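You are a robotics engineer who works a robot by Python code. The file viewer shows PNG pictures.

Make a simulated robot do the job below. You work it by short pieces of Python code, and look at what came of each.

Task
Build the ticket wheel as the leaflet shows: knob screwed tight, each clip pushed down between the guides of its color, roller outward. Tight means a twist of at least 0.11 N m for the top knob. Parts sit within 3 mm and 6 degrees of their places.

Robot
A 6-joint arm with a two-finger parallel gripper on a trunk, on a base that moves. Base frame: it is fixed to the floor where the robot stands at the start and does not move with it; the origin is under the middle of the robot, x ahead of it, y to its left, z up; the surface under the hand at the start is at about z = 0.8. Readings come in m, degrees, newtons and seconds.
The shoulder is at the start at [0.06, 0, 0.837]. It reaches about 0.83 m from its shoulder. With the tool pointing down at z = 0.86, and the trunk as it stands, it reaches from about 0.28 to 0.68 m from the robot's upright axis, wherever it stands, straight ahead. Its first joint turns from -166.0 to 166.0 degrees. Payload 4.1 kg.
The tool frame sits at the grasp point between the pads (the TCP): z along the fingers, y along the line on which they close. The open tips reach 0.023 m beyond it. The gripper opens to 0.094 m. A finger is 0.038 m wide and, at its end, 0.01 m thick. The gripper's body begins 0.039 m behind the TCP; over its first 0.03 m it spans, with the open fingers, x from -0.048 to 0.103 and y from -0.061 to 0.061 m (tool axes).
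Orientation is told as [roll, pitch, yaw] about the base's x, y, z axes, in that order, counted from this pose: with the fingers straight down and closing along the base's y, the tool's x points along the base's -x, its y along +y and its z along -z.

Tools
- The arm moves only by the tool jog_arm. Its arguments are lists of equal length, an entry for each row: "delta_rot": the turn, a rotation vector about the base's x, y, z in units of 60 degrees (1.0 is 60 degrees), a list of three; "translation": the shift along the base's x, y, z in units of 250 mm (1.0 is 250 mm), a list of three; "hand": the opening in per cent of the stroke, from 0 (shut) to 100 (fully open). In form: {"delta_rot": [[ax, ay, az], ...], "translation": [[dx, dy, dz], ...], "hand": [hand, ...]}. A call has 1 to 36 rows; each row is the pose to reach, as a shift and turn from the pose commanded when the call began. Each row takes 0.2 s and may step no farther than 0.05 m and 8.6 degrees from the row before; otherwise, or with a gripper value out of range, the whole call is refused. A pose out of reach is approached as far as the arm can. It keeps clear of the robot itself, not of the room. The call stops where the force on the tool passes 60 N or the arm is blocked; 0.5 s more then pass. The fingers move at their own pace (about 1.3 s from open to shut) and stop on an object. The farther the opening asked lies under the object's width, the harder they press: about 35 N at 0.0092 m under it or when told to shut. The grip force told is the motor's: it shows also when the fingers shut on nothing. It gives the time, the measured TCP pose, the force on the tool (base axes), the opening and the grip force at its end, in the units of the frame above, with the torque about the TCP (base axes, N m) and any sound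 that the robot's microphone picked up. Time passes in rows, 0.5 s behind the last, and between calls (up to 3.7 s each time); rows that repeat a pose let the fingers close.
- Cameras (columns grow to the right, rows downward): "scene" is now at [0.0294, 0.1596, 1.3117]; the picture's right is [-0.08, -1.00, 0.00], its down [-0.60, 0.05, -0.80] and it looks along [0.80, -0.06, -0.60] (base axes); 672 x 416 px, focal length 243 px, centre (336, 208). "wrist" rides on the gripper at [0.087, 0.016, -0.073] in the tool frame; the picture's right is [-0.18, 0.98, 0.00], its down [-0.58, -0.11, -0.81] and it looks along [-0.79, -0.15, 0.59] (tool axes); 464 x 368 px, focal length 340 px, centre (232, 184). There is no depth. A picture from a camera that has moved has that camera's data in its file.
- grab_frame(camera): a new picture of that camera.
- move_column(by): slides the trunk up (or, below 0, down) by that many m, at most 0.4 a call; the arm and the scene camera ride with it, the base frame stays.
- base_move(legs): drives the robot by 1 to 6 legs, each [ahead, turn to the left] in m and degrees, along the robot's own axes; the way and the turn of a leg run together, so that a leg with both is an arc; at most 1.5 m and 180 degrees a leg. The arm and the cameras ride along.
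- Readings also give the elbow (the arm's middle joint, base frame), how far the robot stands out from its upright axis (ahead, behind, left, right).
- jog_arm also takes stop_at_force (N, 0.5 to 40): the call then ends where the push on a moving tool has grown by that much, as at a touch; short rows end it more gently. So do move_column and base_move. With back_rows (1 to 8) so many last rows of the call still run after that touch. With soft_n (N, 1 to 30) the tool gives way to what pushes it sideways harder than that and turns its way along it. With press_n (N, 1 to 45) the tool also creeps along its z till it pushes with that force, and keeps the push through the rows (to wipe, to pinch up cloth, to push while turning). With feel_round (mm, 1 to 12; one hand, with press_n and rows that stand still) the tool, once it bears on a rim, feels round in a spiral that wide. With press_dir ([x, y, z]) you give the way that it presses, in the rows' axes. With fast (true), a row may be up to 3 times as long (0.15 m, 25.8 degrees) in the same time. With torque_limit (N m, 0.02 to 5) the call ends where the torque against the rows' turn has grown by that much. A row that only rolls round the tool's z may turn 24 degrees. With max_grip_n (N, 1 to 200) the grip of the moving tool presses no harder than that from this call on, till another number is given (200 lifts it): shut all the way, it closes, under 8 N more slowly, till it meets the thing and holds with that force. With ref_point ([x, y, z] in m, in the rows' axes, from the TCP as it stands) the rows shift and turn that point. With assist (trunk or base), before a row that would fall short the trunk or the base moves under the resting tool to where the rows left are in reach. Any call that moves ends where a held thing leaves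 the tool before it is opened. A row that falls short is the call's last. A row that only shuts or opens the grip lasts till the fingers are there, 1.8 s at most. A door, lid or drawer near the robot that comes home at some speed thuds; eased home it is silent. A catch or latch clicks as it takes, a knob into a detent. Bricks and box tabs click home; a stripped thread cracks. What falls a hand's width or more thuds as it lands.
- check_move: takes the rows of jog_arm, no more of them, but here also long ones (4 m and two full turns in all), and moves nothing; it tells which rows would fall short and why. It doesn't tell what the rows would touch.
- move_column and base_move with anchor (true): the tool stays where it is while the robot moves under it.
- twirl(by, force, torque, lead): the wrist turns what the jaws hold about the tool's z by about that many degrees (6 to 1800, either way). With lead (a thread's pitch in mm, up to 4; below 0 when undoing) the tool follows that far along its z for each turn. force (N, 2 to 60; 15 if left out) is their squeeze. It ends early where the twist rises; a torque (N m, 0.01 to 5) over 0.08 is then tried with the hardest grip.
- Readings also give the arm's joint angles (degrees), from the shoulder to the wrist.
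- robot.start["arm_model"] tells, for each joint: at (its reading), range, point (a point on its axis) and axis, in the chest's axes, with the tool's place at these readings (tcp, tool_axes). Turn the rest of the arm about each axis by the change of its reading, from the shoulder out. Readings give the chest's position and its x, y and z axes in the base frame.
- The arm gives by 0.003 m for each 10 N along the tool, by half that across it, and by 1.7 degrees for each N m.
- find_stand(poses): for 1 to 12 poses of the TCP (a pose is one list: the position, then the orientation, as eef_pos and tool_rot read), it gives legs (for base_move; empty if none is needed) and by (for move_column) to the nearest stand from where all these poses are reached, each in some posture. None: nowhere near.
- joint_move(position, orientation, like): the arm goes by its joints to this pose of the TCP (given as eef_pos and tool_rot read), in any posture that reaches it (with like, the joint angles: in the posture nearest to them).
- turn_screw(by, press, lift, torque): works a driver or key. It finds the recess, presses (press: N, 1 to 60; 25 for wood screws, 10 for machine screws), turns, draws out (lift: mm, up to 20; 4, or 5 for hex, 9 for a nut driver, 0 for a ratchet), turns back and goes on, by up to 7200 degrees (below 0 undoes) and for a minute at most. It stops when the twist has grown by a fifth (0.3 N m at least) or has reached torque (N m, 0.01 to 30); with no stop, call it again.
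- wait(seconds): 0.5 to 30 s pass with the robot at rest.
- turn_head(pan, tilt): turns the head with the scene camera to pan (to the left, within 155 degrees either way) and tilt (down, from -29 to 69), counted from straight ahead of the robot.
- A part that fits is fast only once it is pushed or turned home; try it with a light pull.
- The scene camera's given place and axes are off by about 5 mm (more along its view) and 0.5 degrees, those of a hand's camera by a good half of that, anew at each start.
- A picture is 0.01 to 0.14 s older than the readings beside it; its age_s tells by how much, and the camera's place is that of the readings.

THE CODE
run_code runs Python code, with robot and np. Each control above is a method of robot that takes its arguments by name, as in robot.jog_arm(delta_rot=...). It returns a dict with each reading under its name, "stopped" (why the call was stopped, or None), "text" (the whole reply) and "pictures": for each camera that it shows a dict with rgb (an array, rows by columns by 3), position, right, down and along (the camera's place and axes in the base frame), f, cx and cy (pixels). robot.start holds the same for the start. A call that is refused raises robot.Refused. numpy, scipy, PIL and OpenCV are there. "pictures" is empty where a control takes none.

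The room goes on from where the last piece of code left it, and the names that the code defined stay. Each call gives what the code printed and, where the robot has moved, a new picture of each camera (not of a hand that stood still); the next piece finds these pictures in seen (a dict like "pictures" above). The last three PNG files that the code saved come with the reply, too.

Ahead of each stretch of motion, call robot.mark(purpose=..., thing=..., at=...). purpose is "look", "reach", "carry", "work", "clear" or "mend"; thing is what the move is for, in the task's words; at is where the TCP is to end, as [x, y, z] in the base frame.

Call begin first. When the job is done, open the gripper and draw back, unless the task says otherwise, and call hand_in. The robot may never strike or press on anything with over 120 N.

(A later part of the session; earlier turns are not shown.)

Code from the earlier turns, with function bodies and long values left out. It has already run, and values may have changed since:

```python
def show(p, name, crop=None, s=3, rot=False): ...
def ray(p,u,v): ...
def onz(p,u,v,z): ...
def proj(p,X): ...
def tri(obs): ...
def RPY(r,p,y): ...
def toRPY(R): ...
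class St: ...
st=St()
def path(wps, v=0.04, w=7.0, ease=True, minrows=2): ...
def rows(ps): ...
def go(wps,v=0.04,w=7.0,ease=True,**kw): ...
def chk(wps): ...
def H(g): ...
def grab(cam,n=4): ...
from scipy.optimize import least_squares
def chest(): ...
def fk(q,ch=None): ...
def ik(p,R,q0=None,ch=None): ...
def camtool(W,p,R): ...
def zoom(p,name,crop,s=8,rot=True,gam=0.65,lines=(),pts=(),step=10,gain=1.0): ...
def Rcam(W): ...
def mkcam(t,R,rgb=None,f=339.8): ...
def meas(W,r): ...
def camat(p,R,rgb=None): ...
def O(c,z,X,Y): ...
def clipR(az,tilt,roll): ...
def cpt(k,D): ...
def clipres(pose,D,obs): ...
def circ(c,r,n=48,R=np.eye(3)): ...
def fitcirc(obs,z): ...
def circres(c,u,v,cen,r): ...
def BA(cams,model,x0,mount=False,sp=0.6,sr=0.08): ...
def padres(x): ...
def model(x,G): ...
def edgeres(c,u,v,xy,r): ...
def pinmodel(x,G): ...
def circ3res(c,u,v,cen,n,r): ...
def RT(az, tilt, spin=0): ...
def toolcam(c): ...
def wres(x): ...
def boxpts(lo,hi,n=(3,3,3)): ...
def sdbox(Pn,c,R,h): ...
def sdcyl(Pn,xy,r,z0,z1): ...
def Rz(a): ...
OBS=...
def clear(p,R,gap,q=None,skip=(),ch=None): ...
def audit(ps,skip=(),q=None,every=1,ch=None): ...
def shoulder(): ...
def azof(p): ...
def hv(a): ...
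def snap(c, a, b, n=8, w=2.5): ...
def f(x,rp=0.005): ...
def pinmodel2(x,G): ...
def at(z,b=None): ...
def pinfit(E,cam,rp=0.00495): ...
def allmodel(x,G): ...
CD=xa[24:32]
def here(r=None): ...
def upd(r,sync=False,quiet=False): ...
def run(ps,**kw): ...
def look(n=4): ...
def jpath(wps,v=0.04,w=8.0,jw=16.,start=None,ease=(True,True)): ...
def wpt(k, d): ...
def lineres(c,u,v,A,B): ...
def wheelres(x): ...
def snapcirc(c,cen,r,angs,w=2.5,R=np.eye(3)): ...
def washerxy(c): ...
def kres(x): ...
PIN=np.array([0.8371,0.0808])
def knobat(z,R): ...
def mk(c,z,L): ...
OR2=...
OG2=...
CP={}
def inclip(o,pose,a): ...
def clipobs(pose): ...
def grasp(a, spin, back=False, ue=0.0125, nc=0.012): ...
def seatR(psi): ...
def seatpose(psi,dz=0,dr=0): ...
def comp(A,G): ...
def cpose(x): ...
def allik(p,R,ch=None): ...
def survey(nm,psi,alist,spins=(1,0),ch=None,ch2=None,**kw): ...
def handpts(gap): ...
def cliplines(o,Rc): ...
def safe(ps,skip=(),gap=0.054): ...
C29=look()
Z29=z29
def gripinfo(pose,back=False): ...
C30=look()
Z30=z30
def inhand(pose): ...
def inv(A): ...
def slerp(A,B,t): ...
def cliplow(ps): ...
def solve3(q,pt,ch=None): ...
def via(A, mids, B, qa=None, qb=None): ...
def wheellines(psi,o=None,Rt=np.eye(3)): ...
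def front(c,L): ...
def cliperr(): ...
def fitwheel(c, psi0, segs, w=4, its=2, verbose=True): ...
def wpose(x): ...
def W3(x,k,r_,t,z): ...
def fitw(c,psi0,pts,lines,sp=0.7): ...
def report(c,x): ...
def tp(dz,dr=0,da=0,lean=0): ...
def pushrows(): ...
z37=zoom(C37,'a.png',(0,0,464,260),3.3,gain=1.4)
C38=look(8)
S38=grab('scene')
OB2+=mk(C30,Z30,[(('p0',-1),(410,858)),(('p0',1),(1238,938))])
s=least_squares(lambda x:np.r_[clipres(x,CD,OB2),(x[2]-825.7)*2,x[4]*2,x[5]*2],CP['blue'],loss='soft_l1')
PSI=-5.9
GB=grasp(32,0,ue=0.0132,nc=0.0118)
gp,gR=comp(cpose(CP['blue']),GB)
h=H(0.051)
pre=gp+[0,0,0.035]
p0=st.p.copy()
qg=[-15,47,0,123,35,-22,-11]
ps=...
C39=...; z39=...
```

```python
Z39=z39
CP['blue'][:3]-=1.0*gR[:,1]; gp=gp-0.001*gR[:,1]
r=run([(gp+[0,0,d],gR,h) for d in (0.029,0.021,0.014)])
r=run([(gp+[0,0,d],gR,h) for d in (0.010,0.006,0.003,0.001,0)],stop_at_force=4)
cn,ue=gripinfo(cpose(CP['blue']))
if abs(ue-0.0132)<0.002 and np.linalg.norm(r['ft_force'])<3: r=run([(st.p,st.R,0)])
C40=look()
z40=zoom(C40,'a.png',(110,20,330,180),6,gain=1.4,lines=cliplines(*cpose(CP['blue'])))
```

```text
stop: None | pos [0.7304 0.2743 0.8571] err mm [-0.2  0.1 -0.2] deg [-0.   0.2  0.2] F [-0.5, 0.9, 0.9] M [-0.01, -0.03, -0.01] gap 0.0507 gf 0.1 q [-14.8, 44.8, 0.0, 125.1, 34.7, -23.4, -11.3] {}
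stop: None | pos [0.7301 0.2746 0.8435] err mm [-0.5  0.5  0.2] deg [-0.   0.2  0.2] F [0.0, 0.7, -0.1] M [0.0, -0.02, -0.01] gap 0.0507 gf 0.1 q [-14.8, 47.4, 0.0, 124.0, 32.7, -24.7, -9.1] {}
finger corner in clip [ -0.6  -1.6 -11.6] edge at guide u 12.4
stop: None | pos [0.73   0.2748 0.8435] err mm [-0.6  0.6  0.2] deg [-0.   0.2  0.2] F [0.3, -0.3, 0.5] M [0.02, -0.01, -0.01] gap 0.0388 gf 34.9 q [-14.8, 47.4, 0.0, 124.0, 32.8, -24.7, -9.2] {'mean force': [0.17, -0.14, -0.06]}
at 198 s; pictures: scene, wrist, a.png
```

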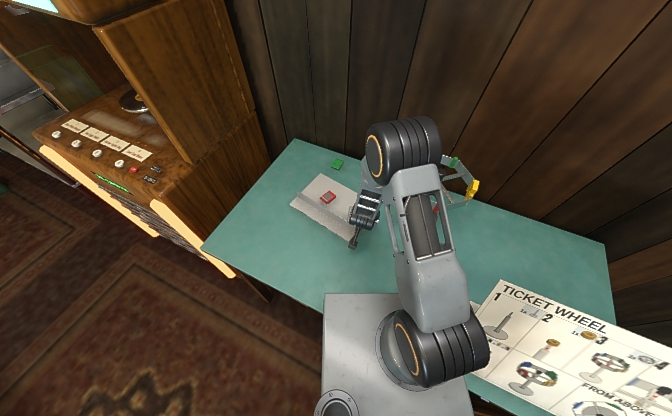

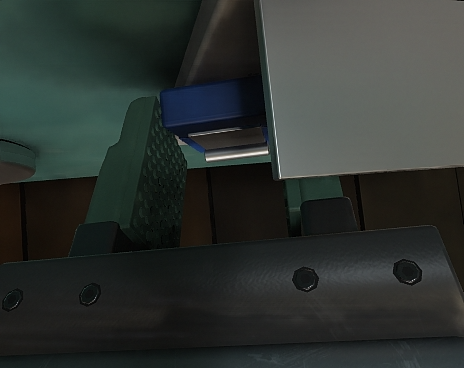

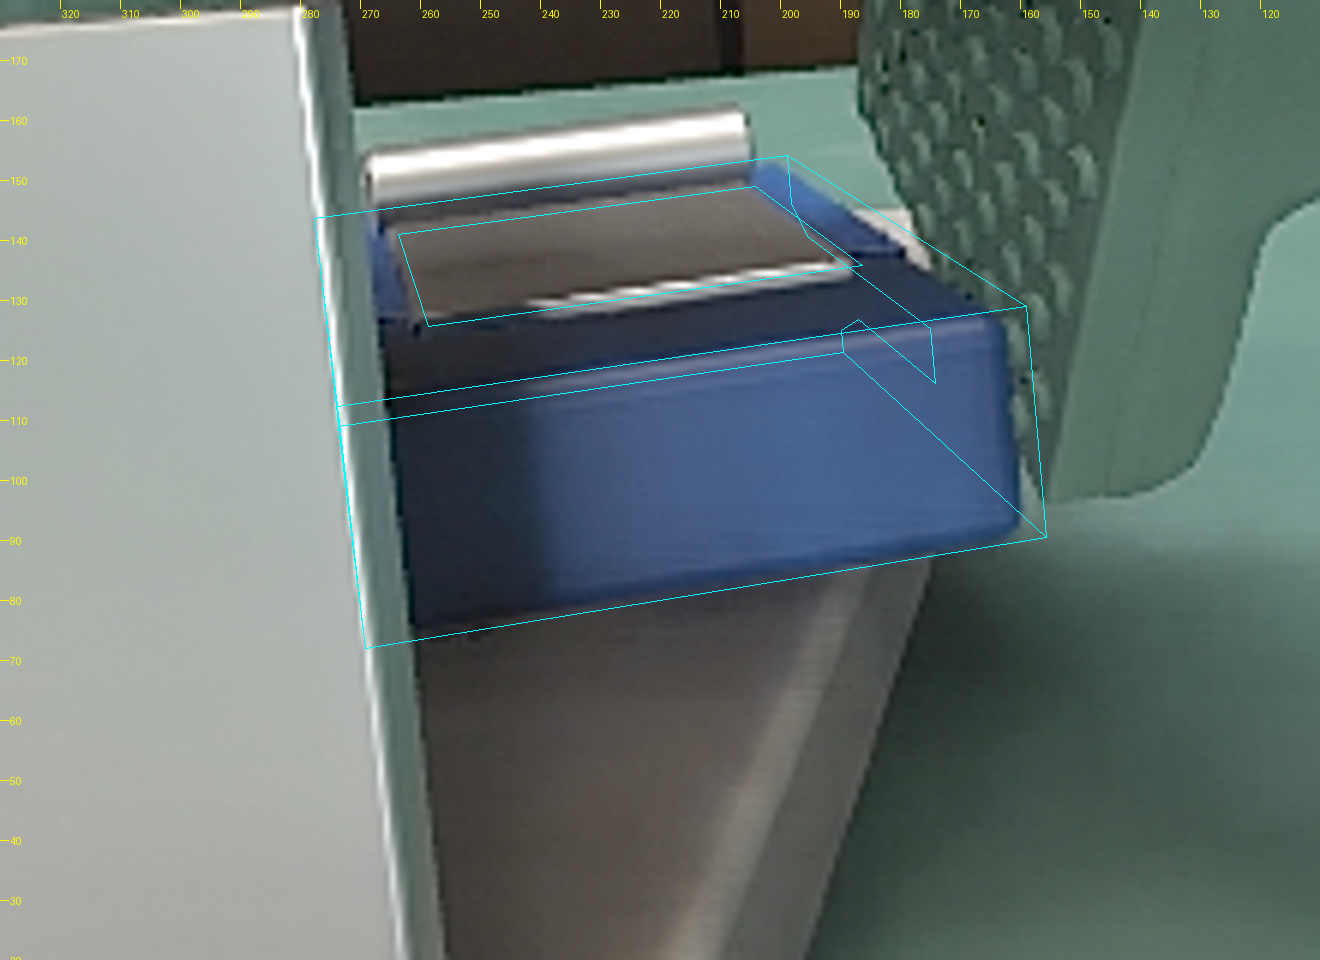

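```python
IH=inhand(cpose(CP['blue'])); del OBS['blue']; psi=PSI+90
OBS['yellowclip']=clipobs(np.r_[seatpose(PSI-90)[0]*1000,PSI-90,-90,0])
vp,vR,_=tp(0.06,0.018); p0=st.p.copy(); qv=[-10,50,0,66,-45,100,-44]
ps=jpath(via((p0+[0,0,0.04],st.R,None),[([0.765,0.28,0.99],.35),([0.82,0.26,1.08],.72)],(vp,vR,None),qb=qv),v=0.035,w=7.5,jw=10)
ok=safe(ps,gap=0.039); cl=cliplow(ps); print(cl)
if ok and min(cl[1:])[0]>15:
    robot.mark(purpose='carry',thing='blue clip',at=tp(0)[0].tolist())
    r=run(ps)
    C41=look()
    z41=zoom(C41,'a.png',(0,0,464,260),3.3,gain=1.4,lines=front(C41,wheellines(psi))+[(l,'red') for l in cliplines(*comp(here(),IH))])
    zoom(C41,'b.png',(0,0,464,260),3.3,gain=1.4)
```

```text
21 every row is in reach [-11.  53.   0.  59. -44. 107. -49.] [16.0, 30.6, 49.7, 49.0, 46.9, 41.2, 32.1, 26.1, 34.3, 48.8, 52.1, 48.6, 46.9, 48.9, 51.9, 55.5, 58.3, 57.1, 52.4, 49.5, 48.4] (26.1, 'body', 'wheel')
[(14, 'board'), (40, 'strip'), (53, 'strip'), (70, 'strip'), (85, 'strip'), (92, 'wheel'), (85, 'wheel'), (80, 'wheel'), (72, 'wheel'), (65, 'wheel'), (59, 'wheel'), (53, 'wheel'), (48, 'wheel'), (48, 'wheel'), (49, 'wheel'), (47, 'wheel'), (40, 'wheel'), (30, 'wheel'), (19, 'wheel'), (17, 'wheel'), (17, 'wheel')]
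stop: None | pos [0.8508 0.2246 1.1071] err mm [-1.1  0.7  1.3] deg [0.  0.2 0.2] F [-0.7, 0.2, -0.9] M [-0.02, -0.03, -0.03] gap 0.0388 gf 34.6 q [-10.8, 52.8, 0.0, 59.8, -43.9, 106.6, -49.2] {}
at 203 s; pictures: scene, wrist, a.png, b.png
```

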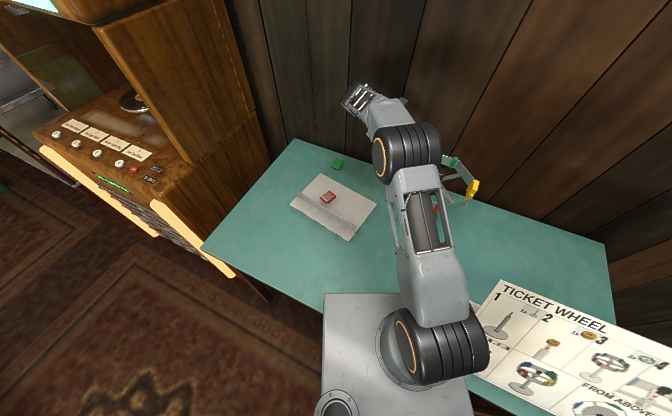

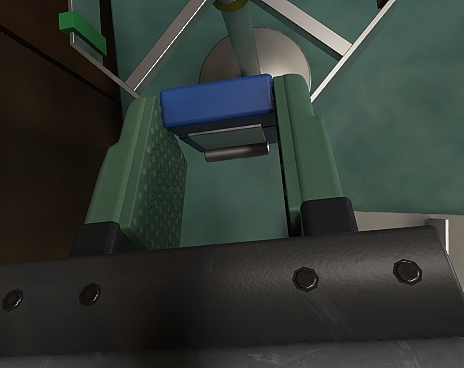

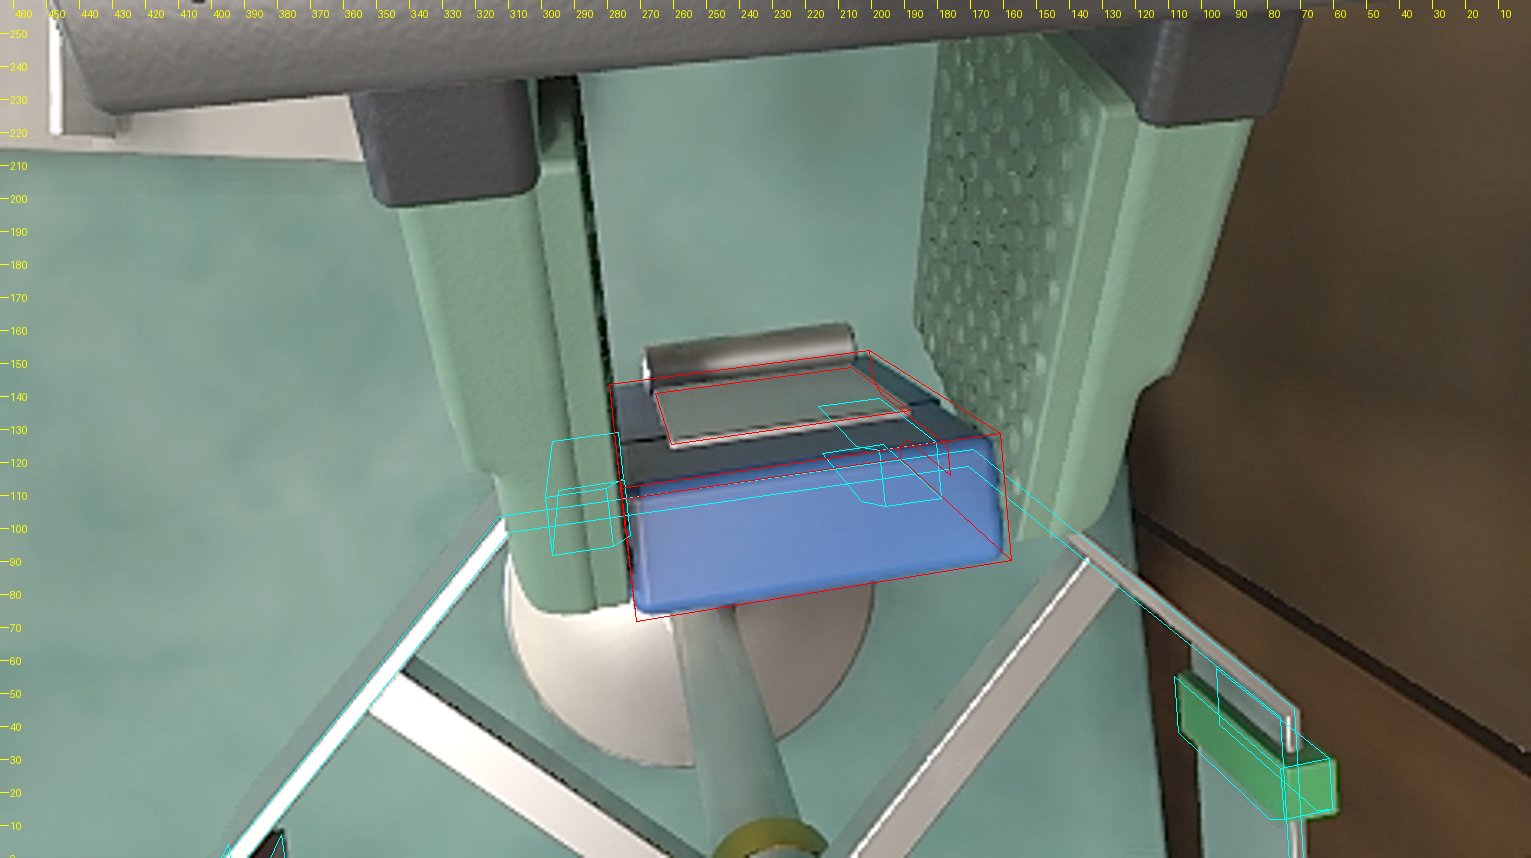

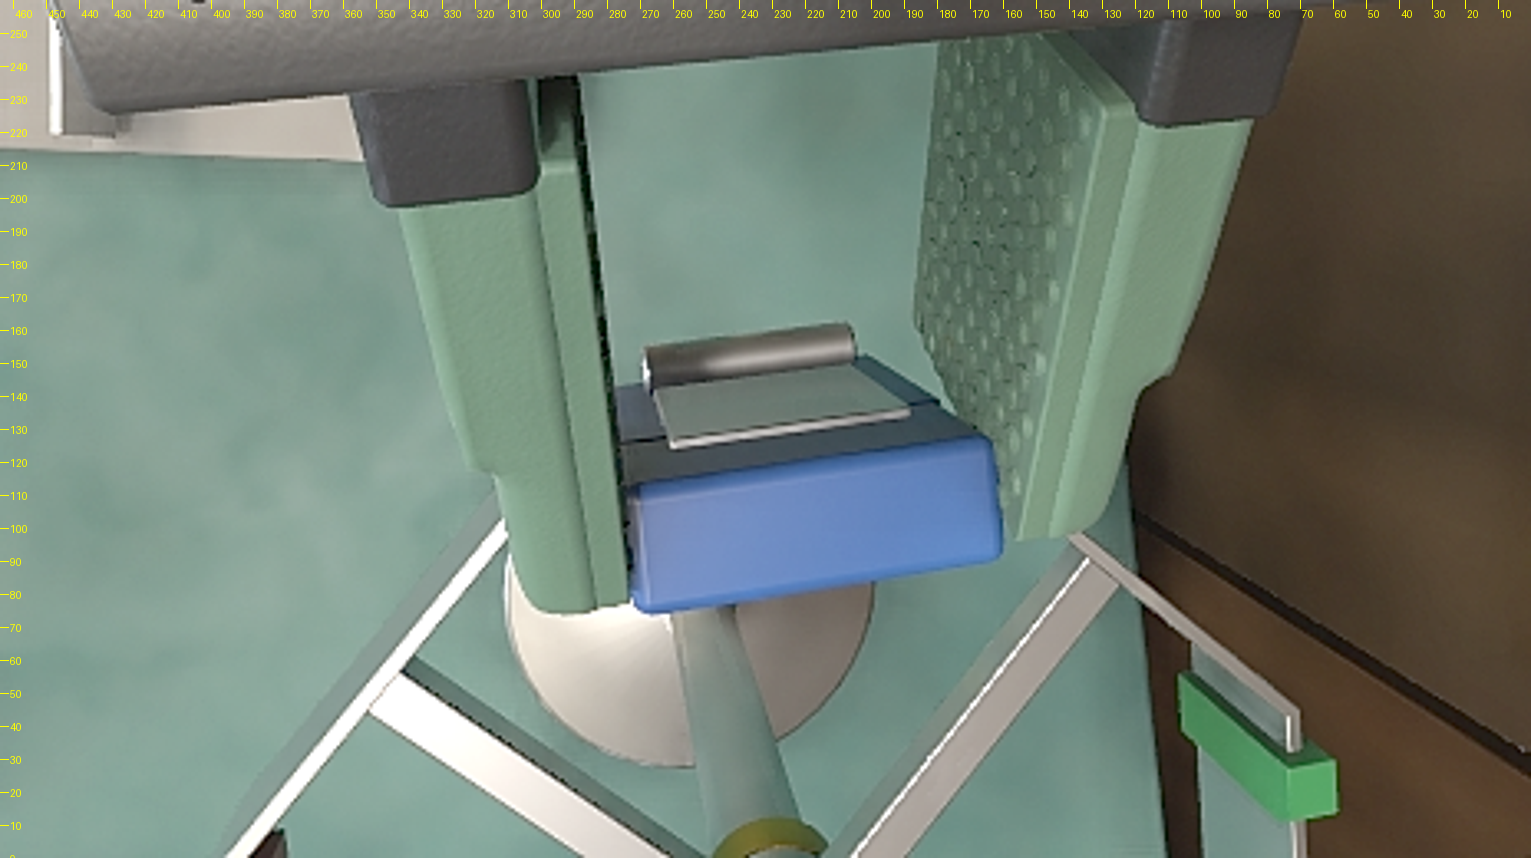

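```python
def pushrows(): return [tp(z,0.0003 if z>0.028 else 0) for z in (0.041,0.037,0.033,0.029,0.025,0.021,0.016,0.011,0.006,0.002)]+[tp(-0.001,lean=.5),tp(-0.004,lean=1.6),tp(-0.006,lean=2.0),tp(-0.0075,lean=2.1)]
r=run([tp(0.058,0.012),tp(0.055,0.005),tp(0.051,0.001),tp(0.048,0.0003),tp(0.0455,0.0003)])
e=cliperr()
if abs(e[0])<1.8 and abs(e[2])<1.6:
    r=run(pushrows(),stop_at_force=9); cliperr()
C42=look()
z42=zoom(C42,'a.png',(0,0,464,260),3.3,gain=1.4,lines=front(C42,wheellines(psi,*wpose([psi,*(2.2*np.cross([0,0,1],hv(psi))[:2]),0,0,0.5])))+[(l,'red') for l in cliplines(*comp(here(),IH))])
```

```text
stop: None | pos [0.8489 0.2071 1.0928] err mm [-1.2  0.8  1.5] deg [0.1 0.2 0.2] F [0.1, 0.7, 0.6] M [-0.03, 0.0, 0.0] gap 0.0388 gf 34.5 q [-9.5, 51.5, 0.0, 64.7, -44.0, 103.1, -47.5] {}
clip: side -1.3  above seat 46.9  outward 1.0 mm [ 0.1 -0.2  0.2]
stop: stopped in row 14: the force on the tool changed by as much as was asked; the commanded pose now lies on the row's line, as far along as the tool got | pos [0.8489 0.2076 1.0422] err mm [-1.2  0.9  0.1] deg [-0.9 -0.1  0.5] F [0.2, 0.2, 1.1] M [-0.04, 0.02, -0.02] gap 0.0388 gf 34.9 q [-9.9, 57.1, 0.0, 64.8, -45.1, 100.8, -43.4] {}
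clip: side -0.9  above seat -2.5  outward -0.3 mm [-2.5 -0.5 -0.2]
Traceback (most recent call last):
  File "code80", line 8, in <module>
    z42=zoom(C42,'a.png',(0,0,464,260),3.3,gain=1.4,lines=front(C42,wheellines(psi,*wpose([psi,*(2.2*np.cross([0,0,1],hv(psi))[:2]),0,0,0.5])))+[(l,'red') for l in cliplines(*comp(here(),IH))])
                                                                                    ~~~~~^^^^^^^^^^^^^^^^^^^^^^^^^^^^^^^^^^^^^^^^^^^^^^^^^^^^
  File "code70", line 3, in wpose
    Rt=Rot.from_rotvec(np.radians([x[1],x[2],0])).as_matrix(); return np.r_[PIN,RIMZ-0.018]+x[3:6]/1000+Rt@[0,0,.018],Rt
                                                                                            ~~~~~~^~~~~
TypeError: unsupported operand type(s) for /: 'list' and 'int'
at 208 s; pictures: scene, wrist
```

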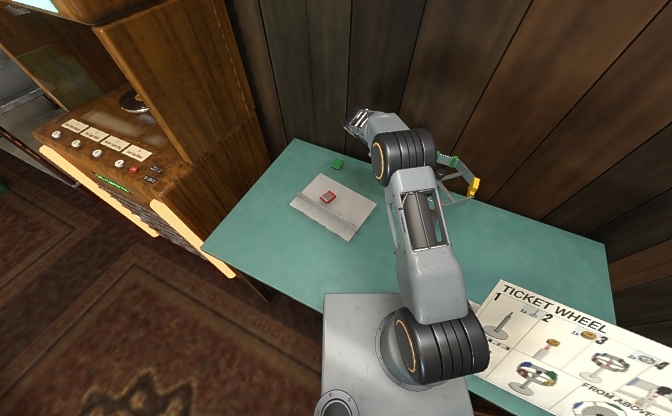

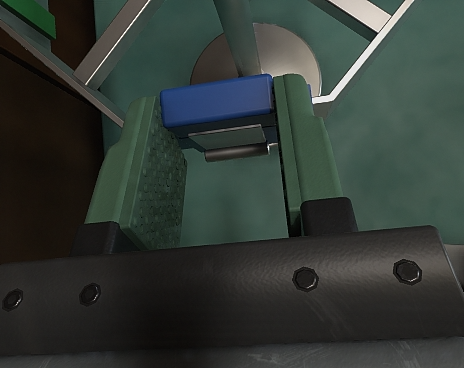

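```python
st.R=here()[1]; st.p=st.p+[-0.001,0.0006,0.0003]
robot.mark(purpose='clear',thing='blue clip',at=tp(0.04)[0].tolist())
r=run([tp(0.0,da=-0.0009,lean=0.6)]); r=run([(st.p,st.R,H(0.056))])
C43=look()
z43=zoom(C43,'a.png',(0,0,464,260),3.3,gain=1.4,lines=front(C43,wheellines(psi))+[(l,'red') for l in cliplines(*seatpose(psi))])
zr29=zoom(C29,'b.png',(315,0,440,75),12,gain=1.5)
zg39=zoom(C39,'c.png',(345,20,464,140),9,gain=1.5)
```

```text
stop: None | pos [0.8502 0.2063 1.0444] err mm [ 1.  -0.2 -1.2] deg [ 0.3  0.3 -0.2] F [0.9, 0.3, 1.3] M [-0.04, -0.02, 0.02] gap 0.0388 gf 34.9 q [-9.3, 56.2, 0.0, 64.8, -43.4, 100.1, -44.1] {}
stop: None | pos [0.8501 0.2067 1.0444] err mm [ 0.9  0.3 -1.2] deg [ 0.3  0.3 -0.2] F [0.2, -1.2, -0.5] M [0.02, 0.01, 0.01] gap 0.0556 gf 0.0 q [-9.4, 56.2, 0.0, 64.8, -43.4, 100.0, -44.1] {'mean force': [-0.1, -0.03, 0.08]}
at 209 s; pictures: scene, wrist, a.png, b.png, c.png
```

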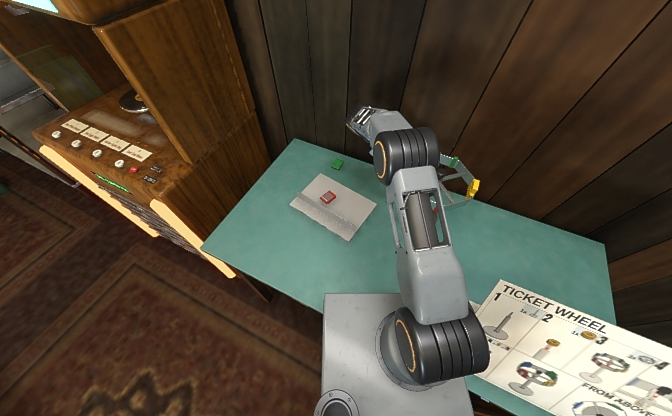

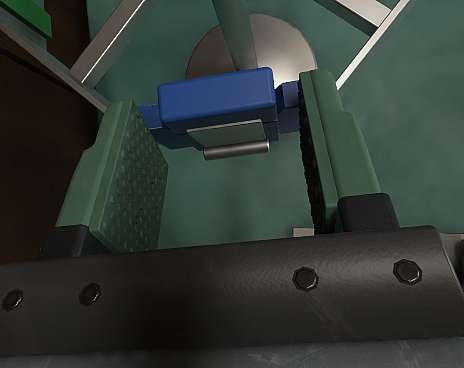

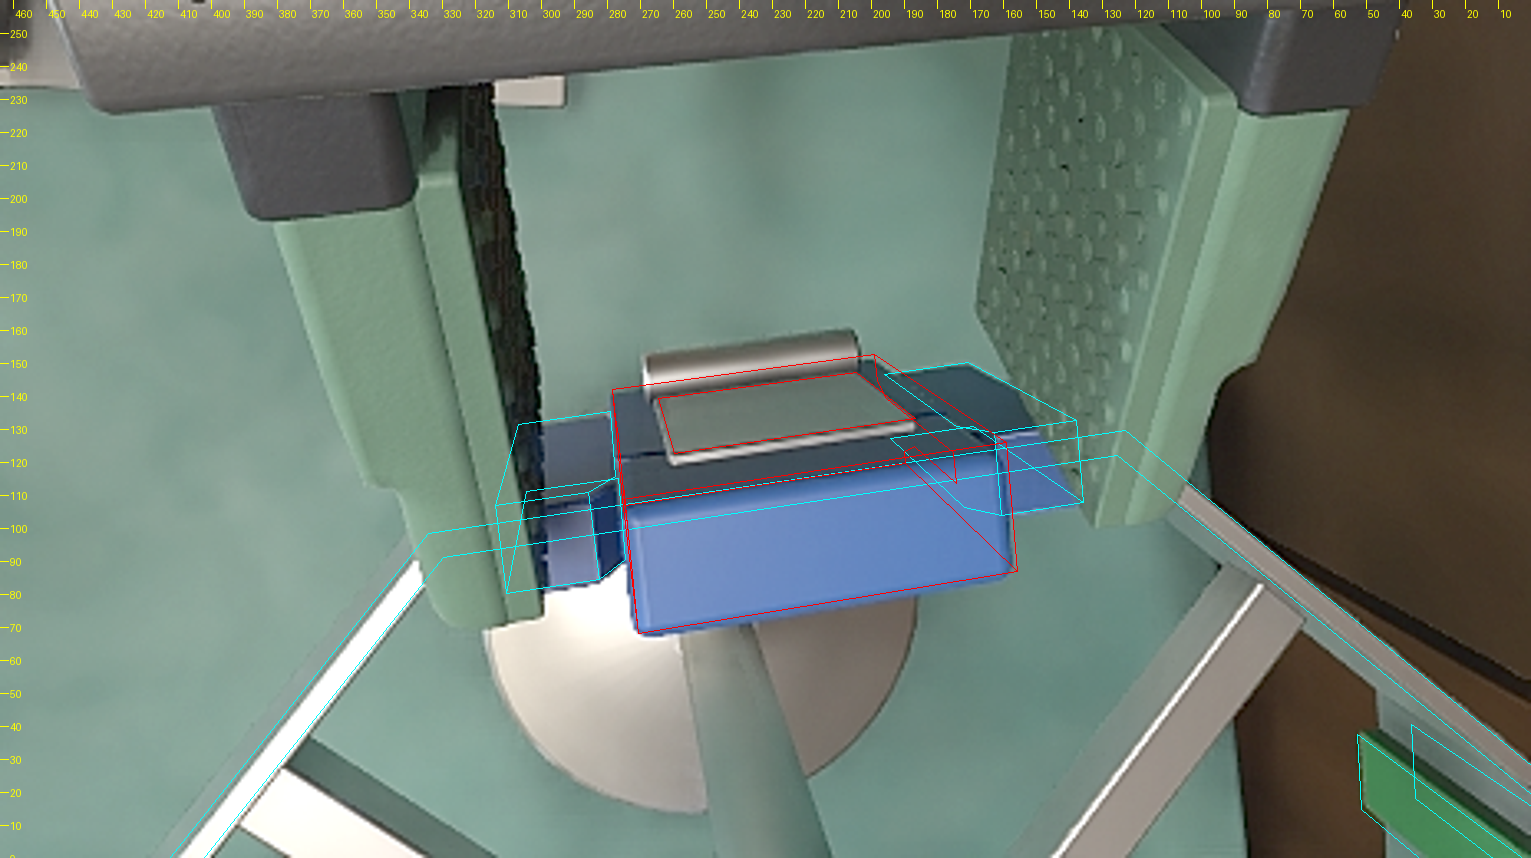

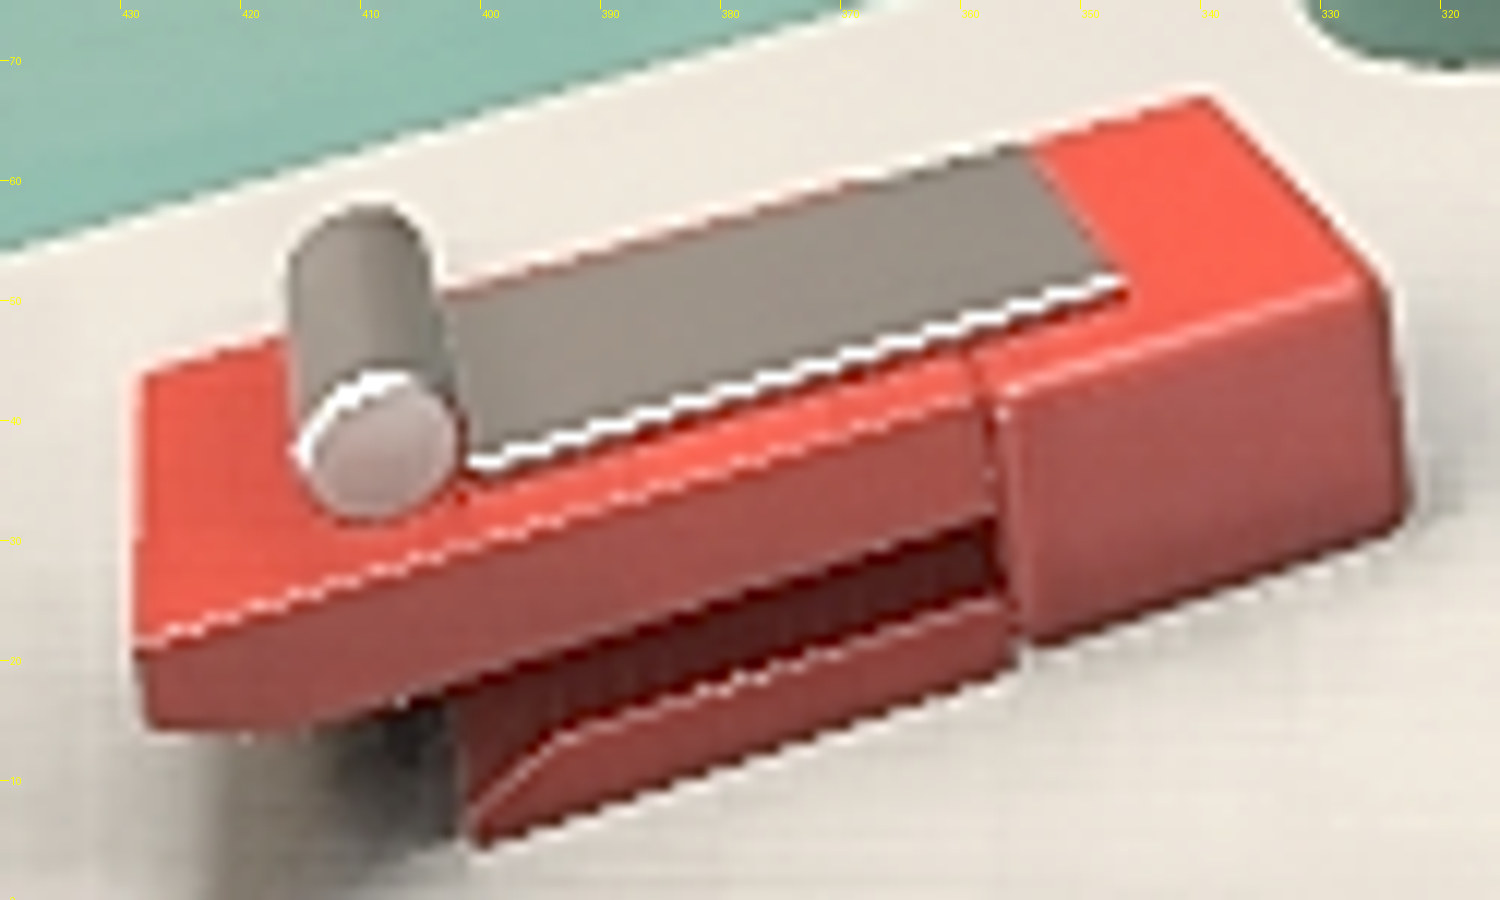

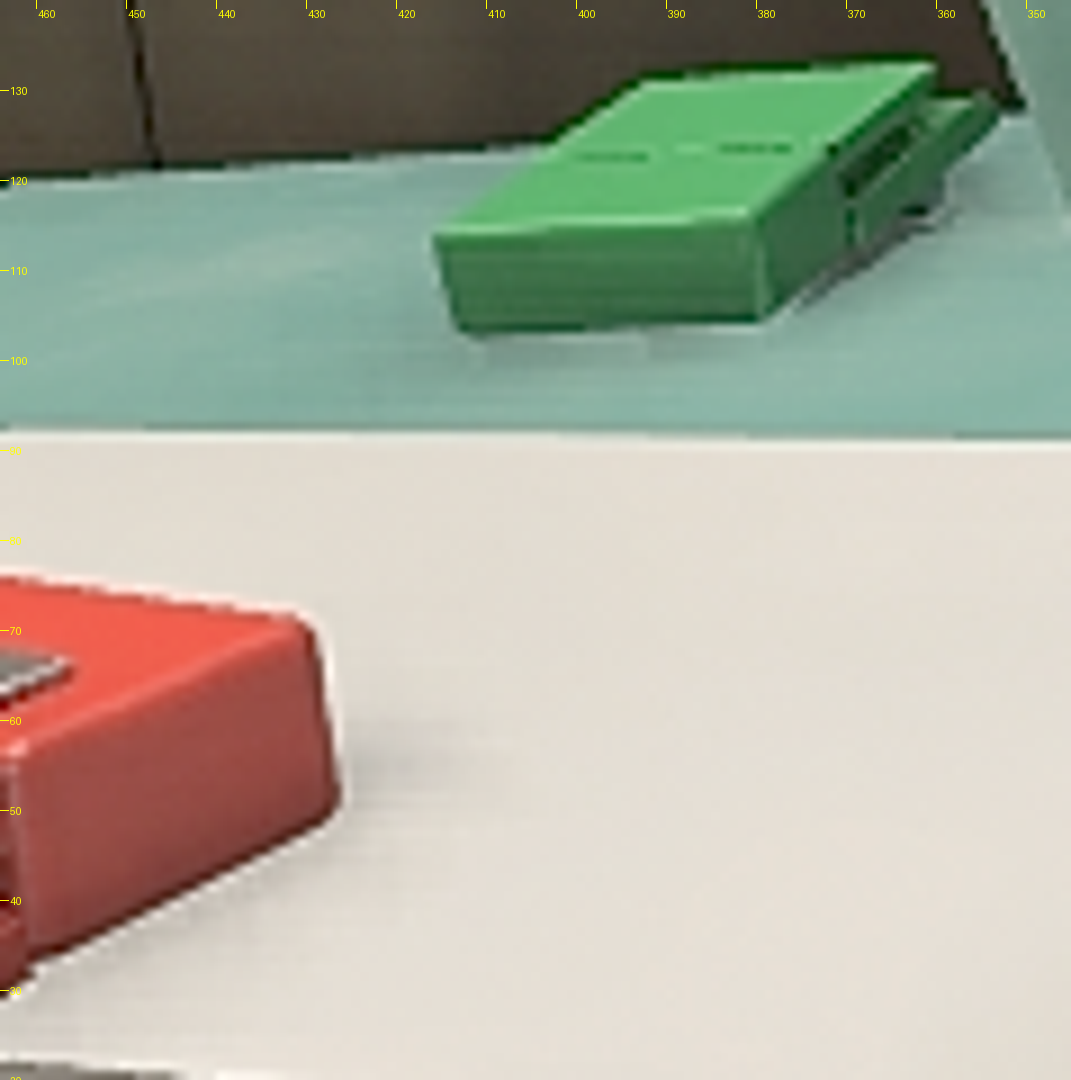

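```python
ZR29,ZG39=zr29,zg39
z43b=zoom(C43,'a.png',(130,55,320,170),8,gain=1.8)
z41b=zoom(C41,'b.png',(130,55,320,170),8,gain=1.8)
OR2+=mk(C29,ZR29,[(('tf',1),(1210,93)),(('tf',-1),(1388,272)),(('tb',-1),(1416,522)),(('bf',1),(137,376)),(('bf',-1),(131,650)),(('hf',-1),(982,400)),(('hb',-1),(1021,668)),(('lb',-1),(474,856)),(('p0',1),(1030,145)),(('p0',-1),(1122,280)),(('p1',-1),(470,466)),(('p1',1),(445,298))])+mk(C39,ZG39,[(('tf',-1),(316,616)),(('tb',-1),(345,815)),(('p0',-1),(72,662))])
OG2+=mk(C39,ZG39,[(('tb',1),(430,235)),(('tb',-1),(756,216)),(('tf',1),(460,340)),(('tf',-1),(766,324)),(('lb',1),(640,76)),(('lb',-1),(936,58)),(('hf',-1),(853,258))])+mk(C29,Z29,[(('tb',1),(472,403)),(('tb',-1),(628,417)),(('tf',1),(487,463)),(('tf',-1),(640,487)),(('lb',1),(618,307)),(('lb',-1),(779,317)),(('bf',-1),(829,360))])
for nm,ob,pri in (('red',OR2,lambda x:[(x[2]-825.7)*2,x[4]*2,x[5]*2]),('green',OG2,lambda x:[(x[2]-800.3)*2,(x[5]-180)*2])):
    s=least_squares(lambda x:np.r_[clipres(x,CD,ob),pri(x)],CP[nm],loss='soft_l1'); CP[nm]=s.x; OBS[nm]=clipobs(s.x); print(nm,s.x.round(1),s.fun.std().round(2),np.abs(s.fun).max().round(1))
for q in [(131,650),(145,728),(290,738),(995,515),(1000,603),(560,738),(468,822),(474,856),(1021,668),(982,400),(1388,272)]: print(q,inclip(O(C29,ZR29,*q),CP['red'],-20))
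```

```text
red [804.1 418.8 825.6 156.8  -0.7   0.1] 1.29 3.2
green [945.6 466.5 800.2  -6.3  10.  180. ] 0.71 1.8
(131, 650) [-20.  55.  -0.]
(145, 728) [-20.   54.9  -3.6]
(290, 738) [-20.   49.5  -6. ]
(995, 515) [-20.   19.2  -6.1]
(1000, 603) [-20.   19.5 -10.3]
(560, 738) [-20.   38.9  -9.8]
(468, 822) [-20.   43.  -12.2]
(474, 856) [-20.   42.9 -13.8]
(1021, 668) [-20.   19.  -13.7]
(982, 400) [-20.   19.1  -0.5]
(1388, 272) [-20.   -0.6  -0.3]
at 209 s; pictures: a.png, b.png
```

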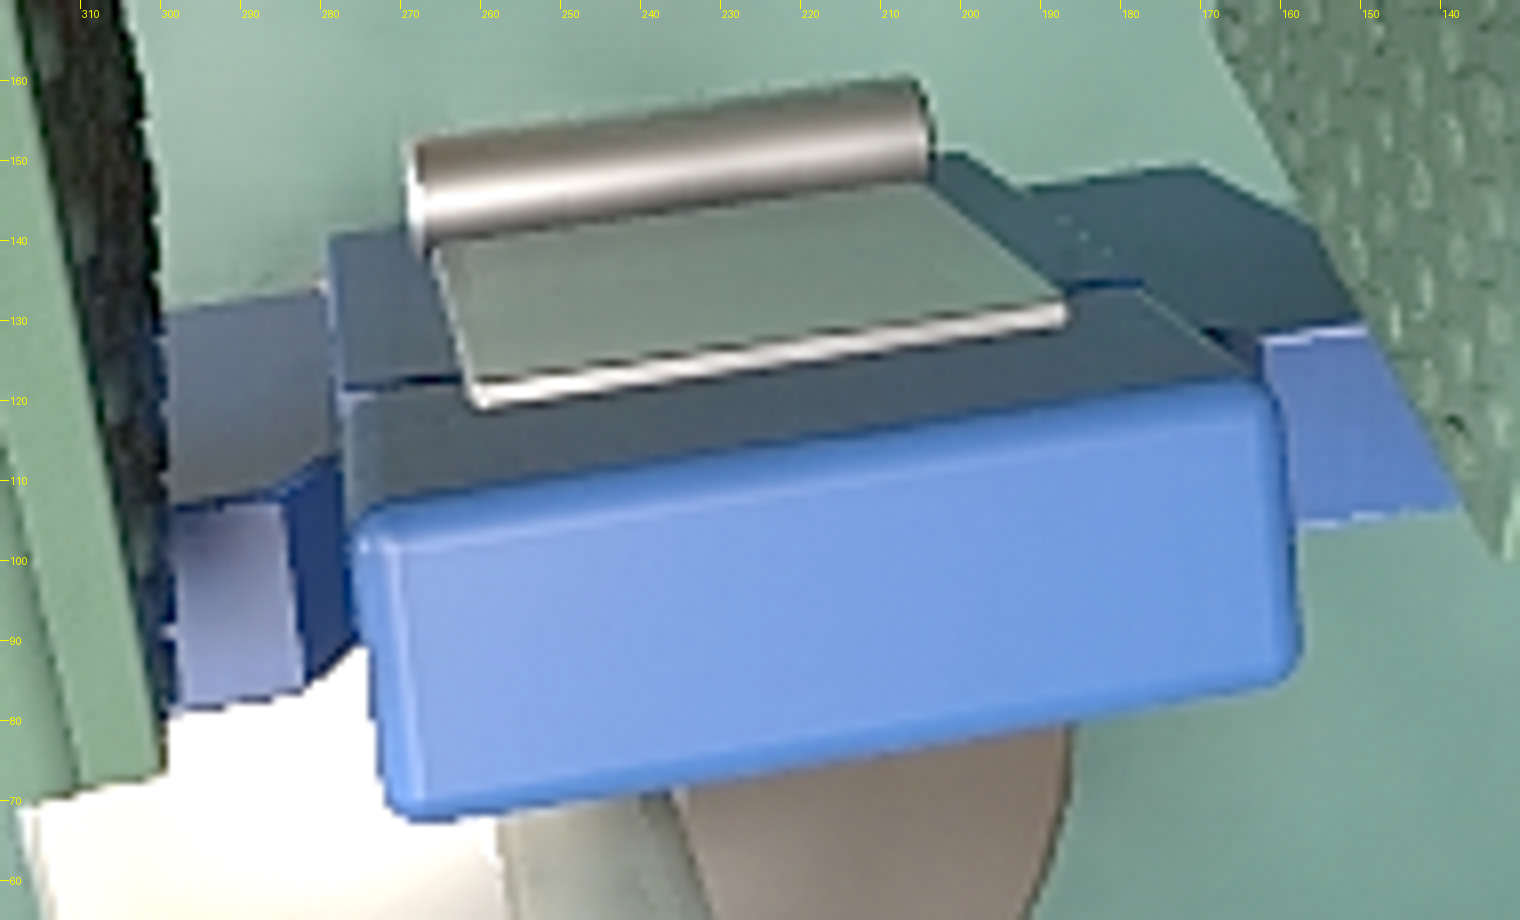

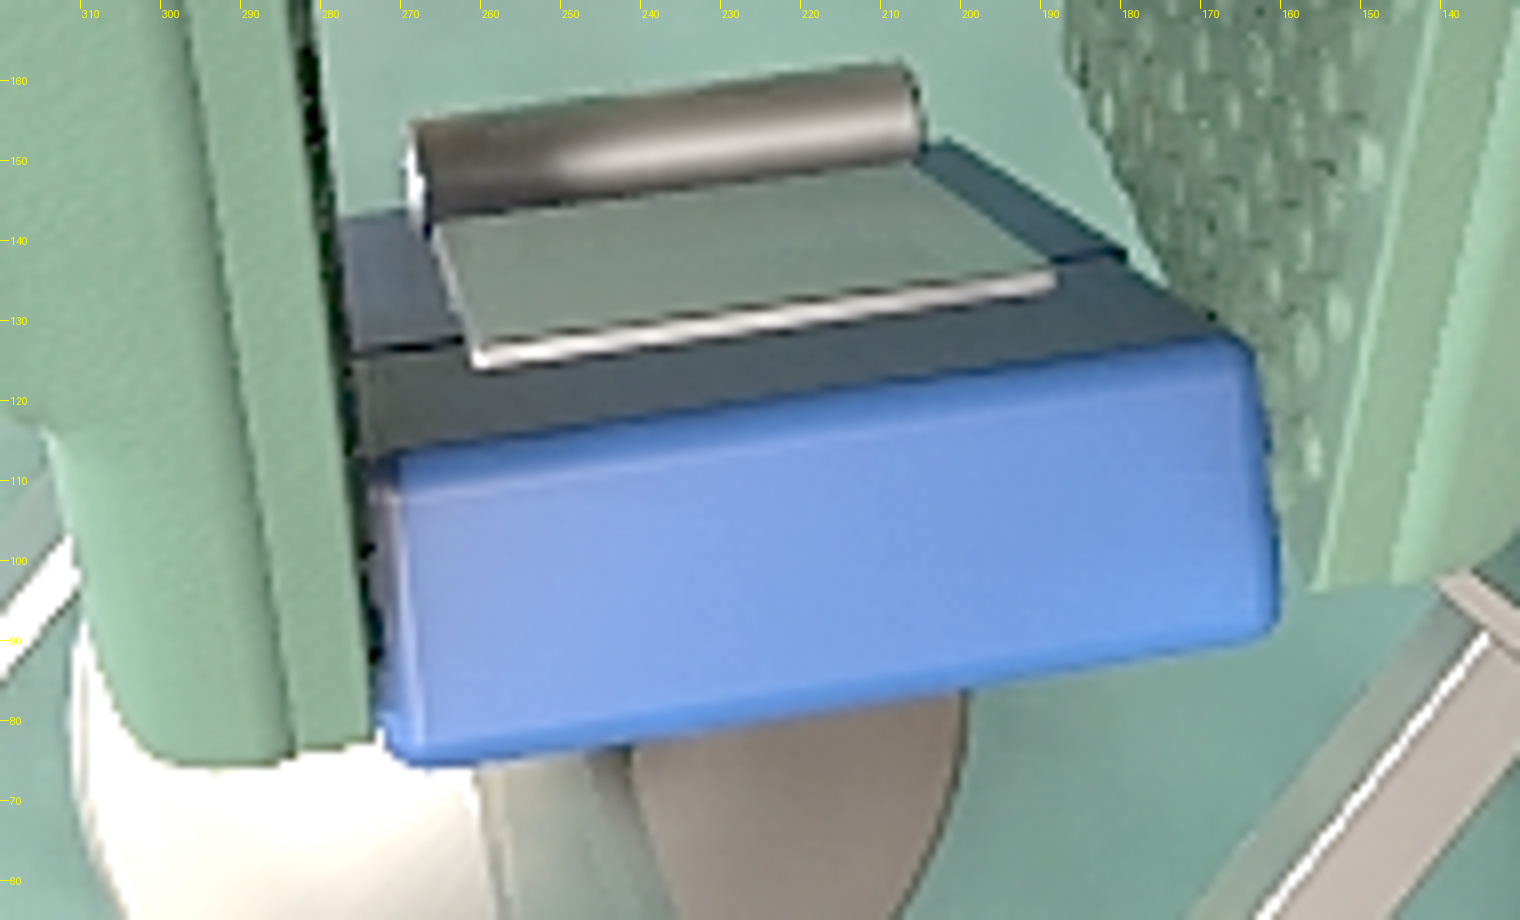

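```python
def wheelobs(Q):
    L=(Q-np.r_[PIN,0])@Rz(PSI); r8=np.max([np.abs(L@hv(a)) for a in (0,45,90,135)],0)
    q=np.stack([np.abs(r8-0.1)-0.005,np.abs(Q[:,2]-1.015)-0.02],1); d=np.linalg.norm(np.maximum(q,0),axis=1)+np.minimum(q.max(1),0)
    for a in (45,135): d=np.minimum(d,sdbox(Q,np.r_[PIN,1.0115],Rz(PSI+a),np.array([.1,.0045,.005])))
    return d
OBS['wheel']=wheelobs; OBS['blueclip']=clipobs(np.r_[seatpose(PSI+90)[0]*1000,PSI+90,-90,0])
survey('green',PSI,(40,45,48,52),spins=(1,))
survey('green',PSI,(22,30),spins=(0,))
c,Rc=chest()
survey('red',PSI+180,(25,30,35),spins=(1,),ch2=(c-0.11*Rc[:,0],Rc))
```

```text
green spin 1 a 40 pick [[-23.0, 91.0, 32.0, -65.0, 41.0, -84.0], [-23.0, 91.0, 32.0, 115.0, -41.0, 96.0]] [(1.3, 'fingers', 'table'), (19.8, 'body', 'board'), (28.3, 'fingers', 'board')] 
     place [[17.0, 27.0, 114.0, 40.0, -13.0, -33.0], [17.0, 27.0, 114.0, -140.0, 13.0, 147.0]] [(-4.6, 'body', 'knob'), (-4.2, 'cam', 'wheel')]
green spin 1 a 45 pick [[-23.0, 91.0, 34.0, -74.0, 42.0, -75.0], [-23.0, 91.0, 34.0, 106.0, -42.0, 105.0]] [(1.7, 'fingers', 'table'), (13.0, 'body', 'board'), (25.0, 'body', 'table')] 
     place [[17.0, 26.0, 111.0, -106.0, 8.0, 114.0], [17.0, 26.0, 111.0, 74.0, -8.0, -66.0]] [(2.5, 'body', 'knob'), (3.1, 'cam', 'wheel')]
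green spin 1 a 48 pick [[-24.0, 91.0, 35.0, -80.0, 43.0, -70.0], [-24.0, 91.0, 35.0, 100.0, -43.0, 110.0]] [(1.9, 'fingers', 'table'), (8.8, 'body', 'board'), (20.8, 'body', 'table')] 
     place [[17.0, 27.0, 109.0, -71.0, 7.0, 78.0], [17.0, 27.0, 109.0, 110.0, -7.0, -102.0]] [(6.9, 'body', 'knob'), (10.2, 'cam', 'wheel')]
green spin 1 a 52 pick [[-24.0, 92.0, 35.0, -86.0, 44.0, -64.0], [-24.0, 92.0, 35.0, 94.0, -44.0, 116.0]] [(2.1, 'fingers', 'table'), (3.0, 'body', 'board'), (13.5, 'body', 'red')] 
     place [[18.0, 27.0, 107.0, -36.0, 11.0, 44.0], [18.0, 27.0, 107.0, 144.0, -11.0, -136.0]] [(12.8, 'body', 'knob'), (19.0, 'cam', 'wheel')]
green spin 0 a 22 pick [] [(-1.2, 'fingers', 'table'), (9.6, 'cam', 'board'), (21.6, 'cam', 'table')] 
     place [[16.0, 29.0, 120.0, -163.0, 38.0, -10.0], [16.0, 29.0, 120.0, 17.0, -38.0, 170.0]] [(-14.5, 'body', 'knob'), (-5.1, 'wrist', 'knob')]
green spin 0 a 30 pick [[-21.0, 94.0, 22.0, -44.0, 45.0, 76.0], [-21.0, 94.0, 22.0, 136.0, -45.0, -104.0]] [(-6.5, 'cam', 'board'), (0.3, 'fingers', 'table'), (5.5, 'cam', 'table')] 
     place [[17.0, 28.0, 118.0, -158.0, 27.0, -14.0], [17.0, 28.0, 118.0, 22.0, -27.0, 166.0]] [(-13.4, 'body', 'knob'), (0.0, 'body', 'post')]
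red spin 1 a 25 pick [[-12.0, 78.0, 48.0, 21.0, 70.0, 47.0], [-12.0, 78.0, 48.0, -159.0, -70.0, -133.0]] [(1.1, 'fingers', 'board'), (13.1, 'fingers', 'table'), (54.7, 'body', 'board')] 
     place [[3.0, 20.0, 137.0, 33.0, -44.0, -14.0], [3.0, 20.0, 137.0, -147.0, 44.0, 166.0]] [(62.3, 'body', 'wheel'), (85.4, 'wrist', 'wheel')]
red spin 1 a 30 pick [[-11.0, 81.0, 42.0, 25.0, 76.0, 46.0], [-11.0, 81.0, 42.0, -155.0, -76.0, -134.0]] [(1.1, 'fingers', 'board'), (13.1, 'fingers', 'table'), (51.7, 'body', 'board')] 
     place [[4.0, 18.0, 136.0, 36.0, -37.0, -17.0], [4.0, 18.0, 136.0, -144.0, 37.0, 163.0]] [(62.4, 'body', 'wheel'), (85.4, 'wrist', 'wheel')]
red spin 1 a 35 pick [[-10.0, 85.0, 36.0, 28.0, 82.0, 46.0], [-10.0, 85.0, 36.0, -152.0, -82.0, -134.0]] [(1.1, 'fingers', 'board'), (13.1, 'fingers', 'table'), (48.3, 'body', 'board')] 
     place [[4.0, 17.0, 134.0, 41.0, -30.0, -23.0], [4.0, 17.0, 134.0, -139.0, 30.0, 157.0]] [(62.5, 'body', 'wheel'), (85.5, 'wrist', 'wheel')]
at 209 s; pictures: none, as the robot has not moved
```

```python
chL=(c-[0,0,0.07],Rc)
survey('green',PSI,(49,),spins=(1,),ch=chL)
survey('red',PSI+180,(30,35,40,45),spins=(1,),ch=chL,ch2=(chL[0]-0.11*Rc[:,0],Rc))
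GG=grasp(49,1,True,ue=0.0128,nc=0.012); gp,gR=comp(cpose(CP['green']),GG); h=H(0.056)
pre=gp+[0,0,0.04]-0.015*hv(-6); p0=st.p.copy(); qg=[-24,75,0,45,-80,43,-70]
ps=jpath(via((p0+[0,0,0.03]+0.012*hv(psi),st.R,None),[([0.875,0.33,1.06],.45)],(pre+[0,0,0.07],gR,h),qb=qg),v=0.04,w=7.5,jw=11)
ok=safe(ps,gap=0.056)
```

```text
green spin 1 a 49 pick [[-24.0, 78.0, 49.0, -82.0, 43.0, -68.0], [-24.0, 78.0, 49.0, 98.0, -43.0, 112.0]] [(1.9, 'fingers', 'table'), (7.3, 'body', 'board'), (19.3, 'body', 'table')] 
     place [[18.0, 19.0, 106.0, -25.0, 16.0, 32.0], [18.0, 19.0, 106.0, 155.0, -16.0, -148.0]] [(8.4, 'body', 'knob'), (12.6, 'cam', 'wheel')]
red spin 1 a 30 pick [[-11.0, 71.0, 50.0, 24.0, 78.0, 47.0], [-11.0, 71.0, 50.0, -156.0, -78.0, -133.0]] [(1.1, 'fingers', 'board'), (13.1, 'fingers', 'table'), (51.7, 'body', 'board')] 
     place [[4.0, 6.0, 134.0, 51.0, -27.0, -35.0], [4.0, 6.0, 134.0, -129.0, 27.0, 145.0]] [(62.4, 'body', 'wheel'), (85.4, 'wrist', 'wheel')]
red spin 1 a 35 pick [[-10.0, 74.0, 45.0, 28.0, 84.0, 46.0], [-10.0, 74.0, 45.0, -152.0, -84.0, -134.0]] [(1.1, 'fingers', 'board'), (13.1, 'fingers', 'table'), (48.3, 'body', 'board')] 
     place [[4.0, 6.0, 132.0, -117.0, 22.0, 133.0], [4.0, 6.0, 132.0, 63.0, -22.0, -47.0]] [(62.5, 'body', 'wheel'), (85.5, 'wrist', 'wheel')]
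red spin 1 a 40 pick [[-9.0, 78.0, 39.0, 31.0, 89.0, 47.0], [-9.0, 78.0, 39.0, -149.0, -89.0, -133.0]] [(1.0, 'fingers', 'board'), (13.0, 'fingers', 'table'), (44.5, 'body', 'board')] 
     place [[5.0, 5.0, 130.0, -99.0, 18.0, 114.0], [5.0, 5.0, 130.0, 82.0, -18.0, -66.0]] [(62.5, 'body', 'wheel'), (85.6, 'wrist', 'wheel')]
red spin 1 a 45 pick [[-8.0, 83.0, 31.0, 34.0, 96.0, 48.0], [-8.0, 83.0, 31.0, -146.0, -96.0, -132.0]] [(1.0, 'fingers', 'board'), (13.0, 'fingers', 'table'), (39.6, 'body', 'board')] 
     place [[5.0, 5.0, 127.0, -73.0, 16.0, 89.0], [5.0, 5.0, 127.0, 107.0, -16.0, -91.0]] [(62.6, 'body', 'wheel'), (85.7, 'wrist', 'wheel')]
15 every row is in reach [-25.  70.   0.  57. -82.  44. -67.] [8.0, 28.4, 41.1, 50.0, 60.3, 72.6, 87.3, 105.2, 114.4, 110.9, 107.4, 104.0, 100.8, 98.6, 97.6] (41.1, 'fingers', 'blueclip')
at 209 s; pictures: scene, wrist
```

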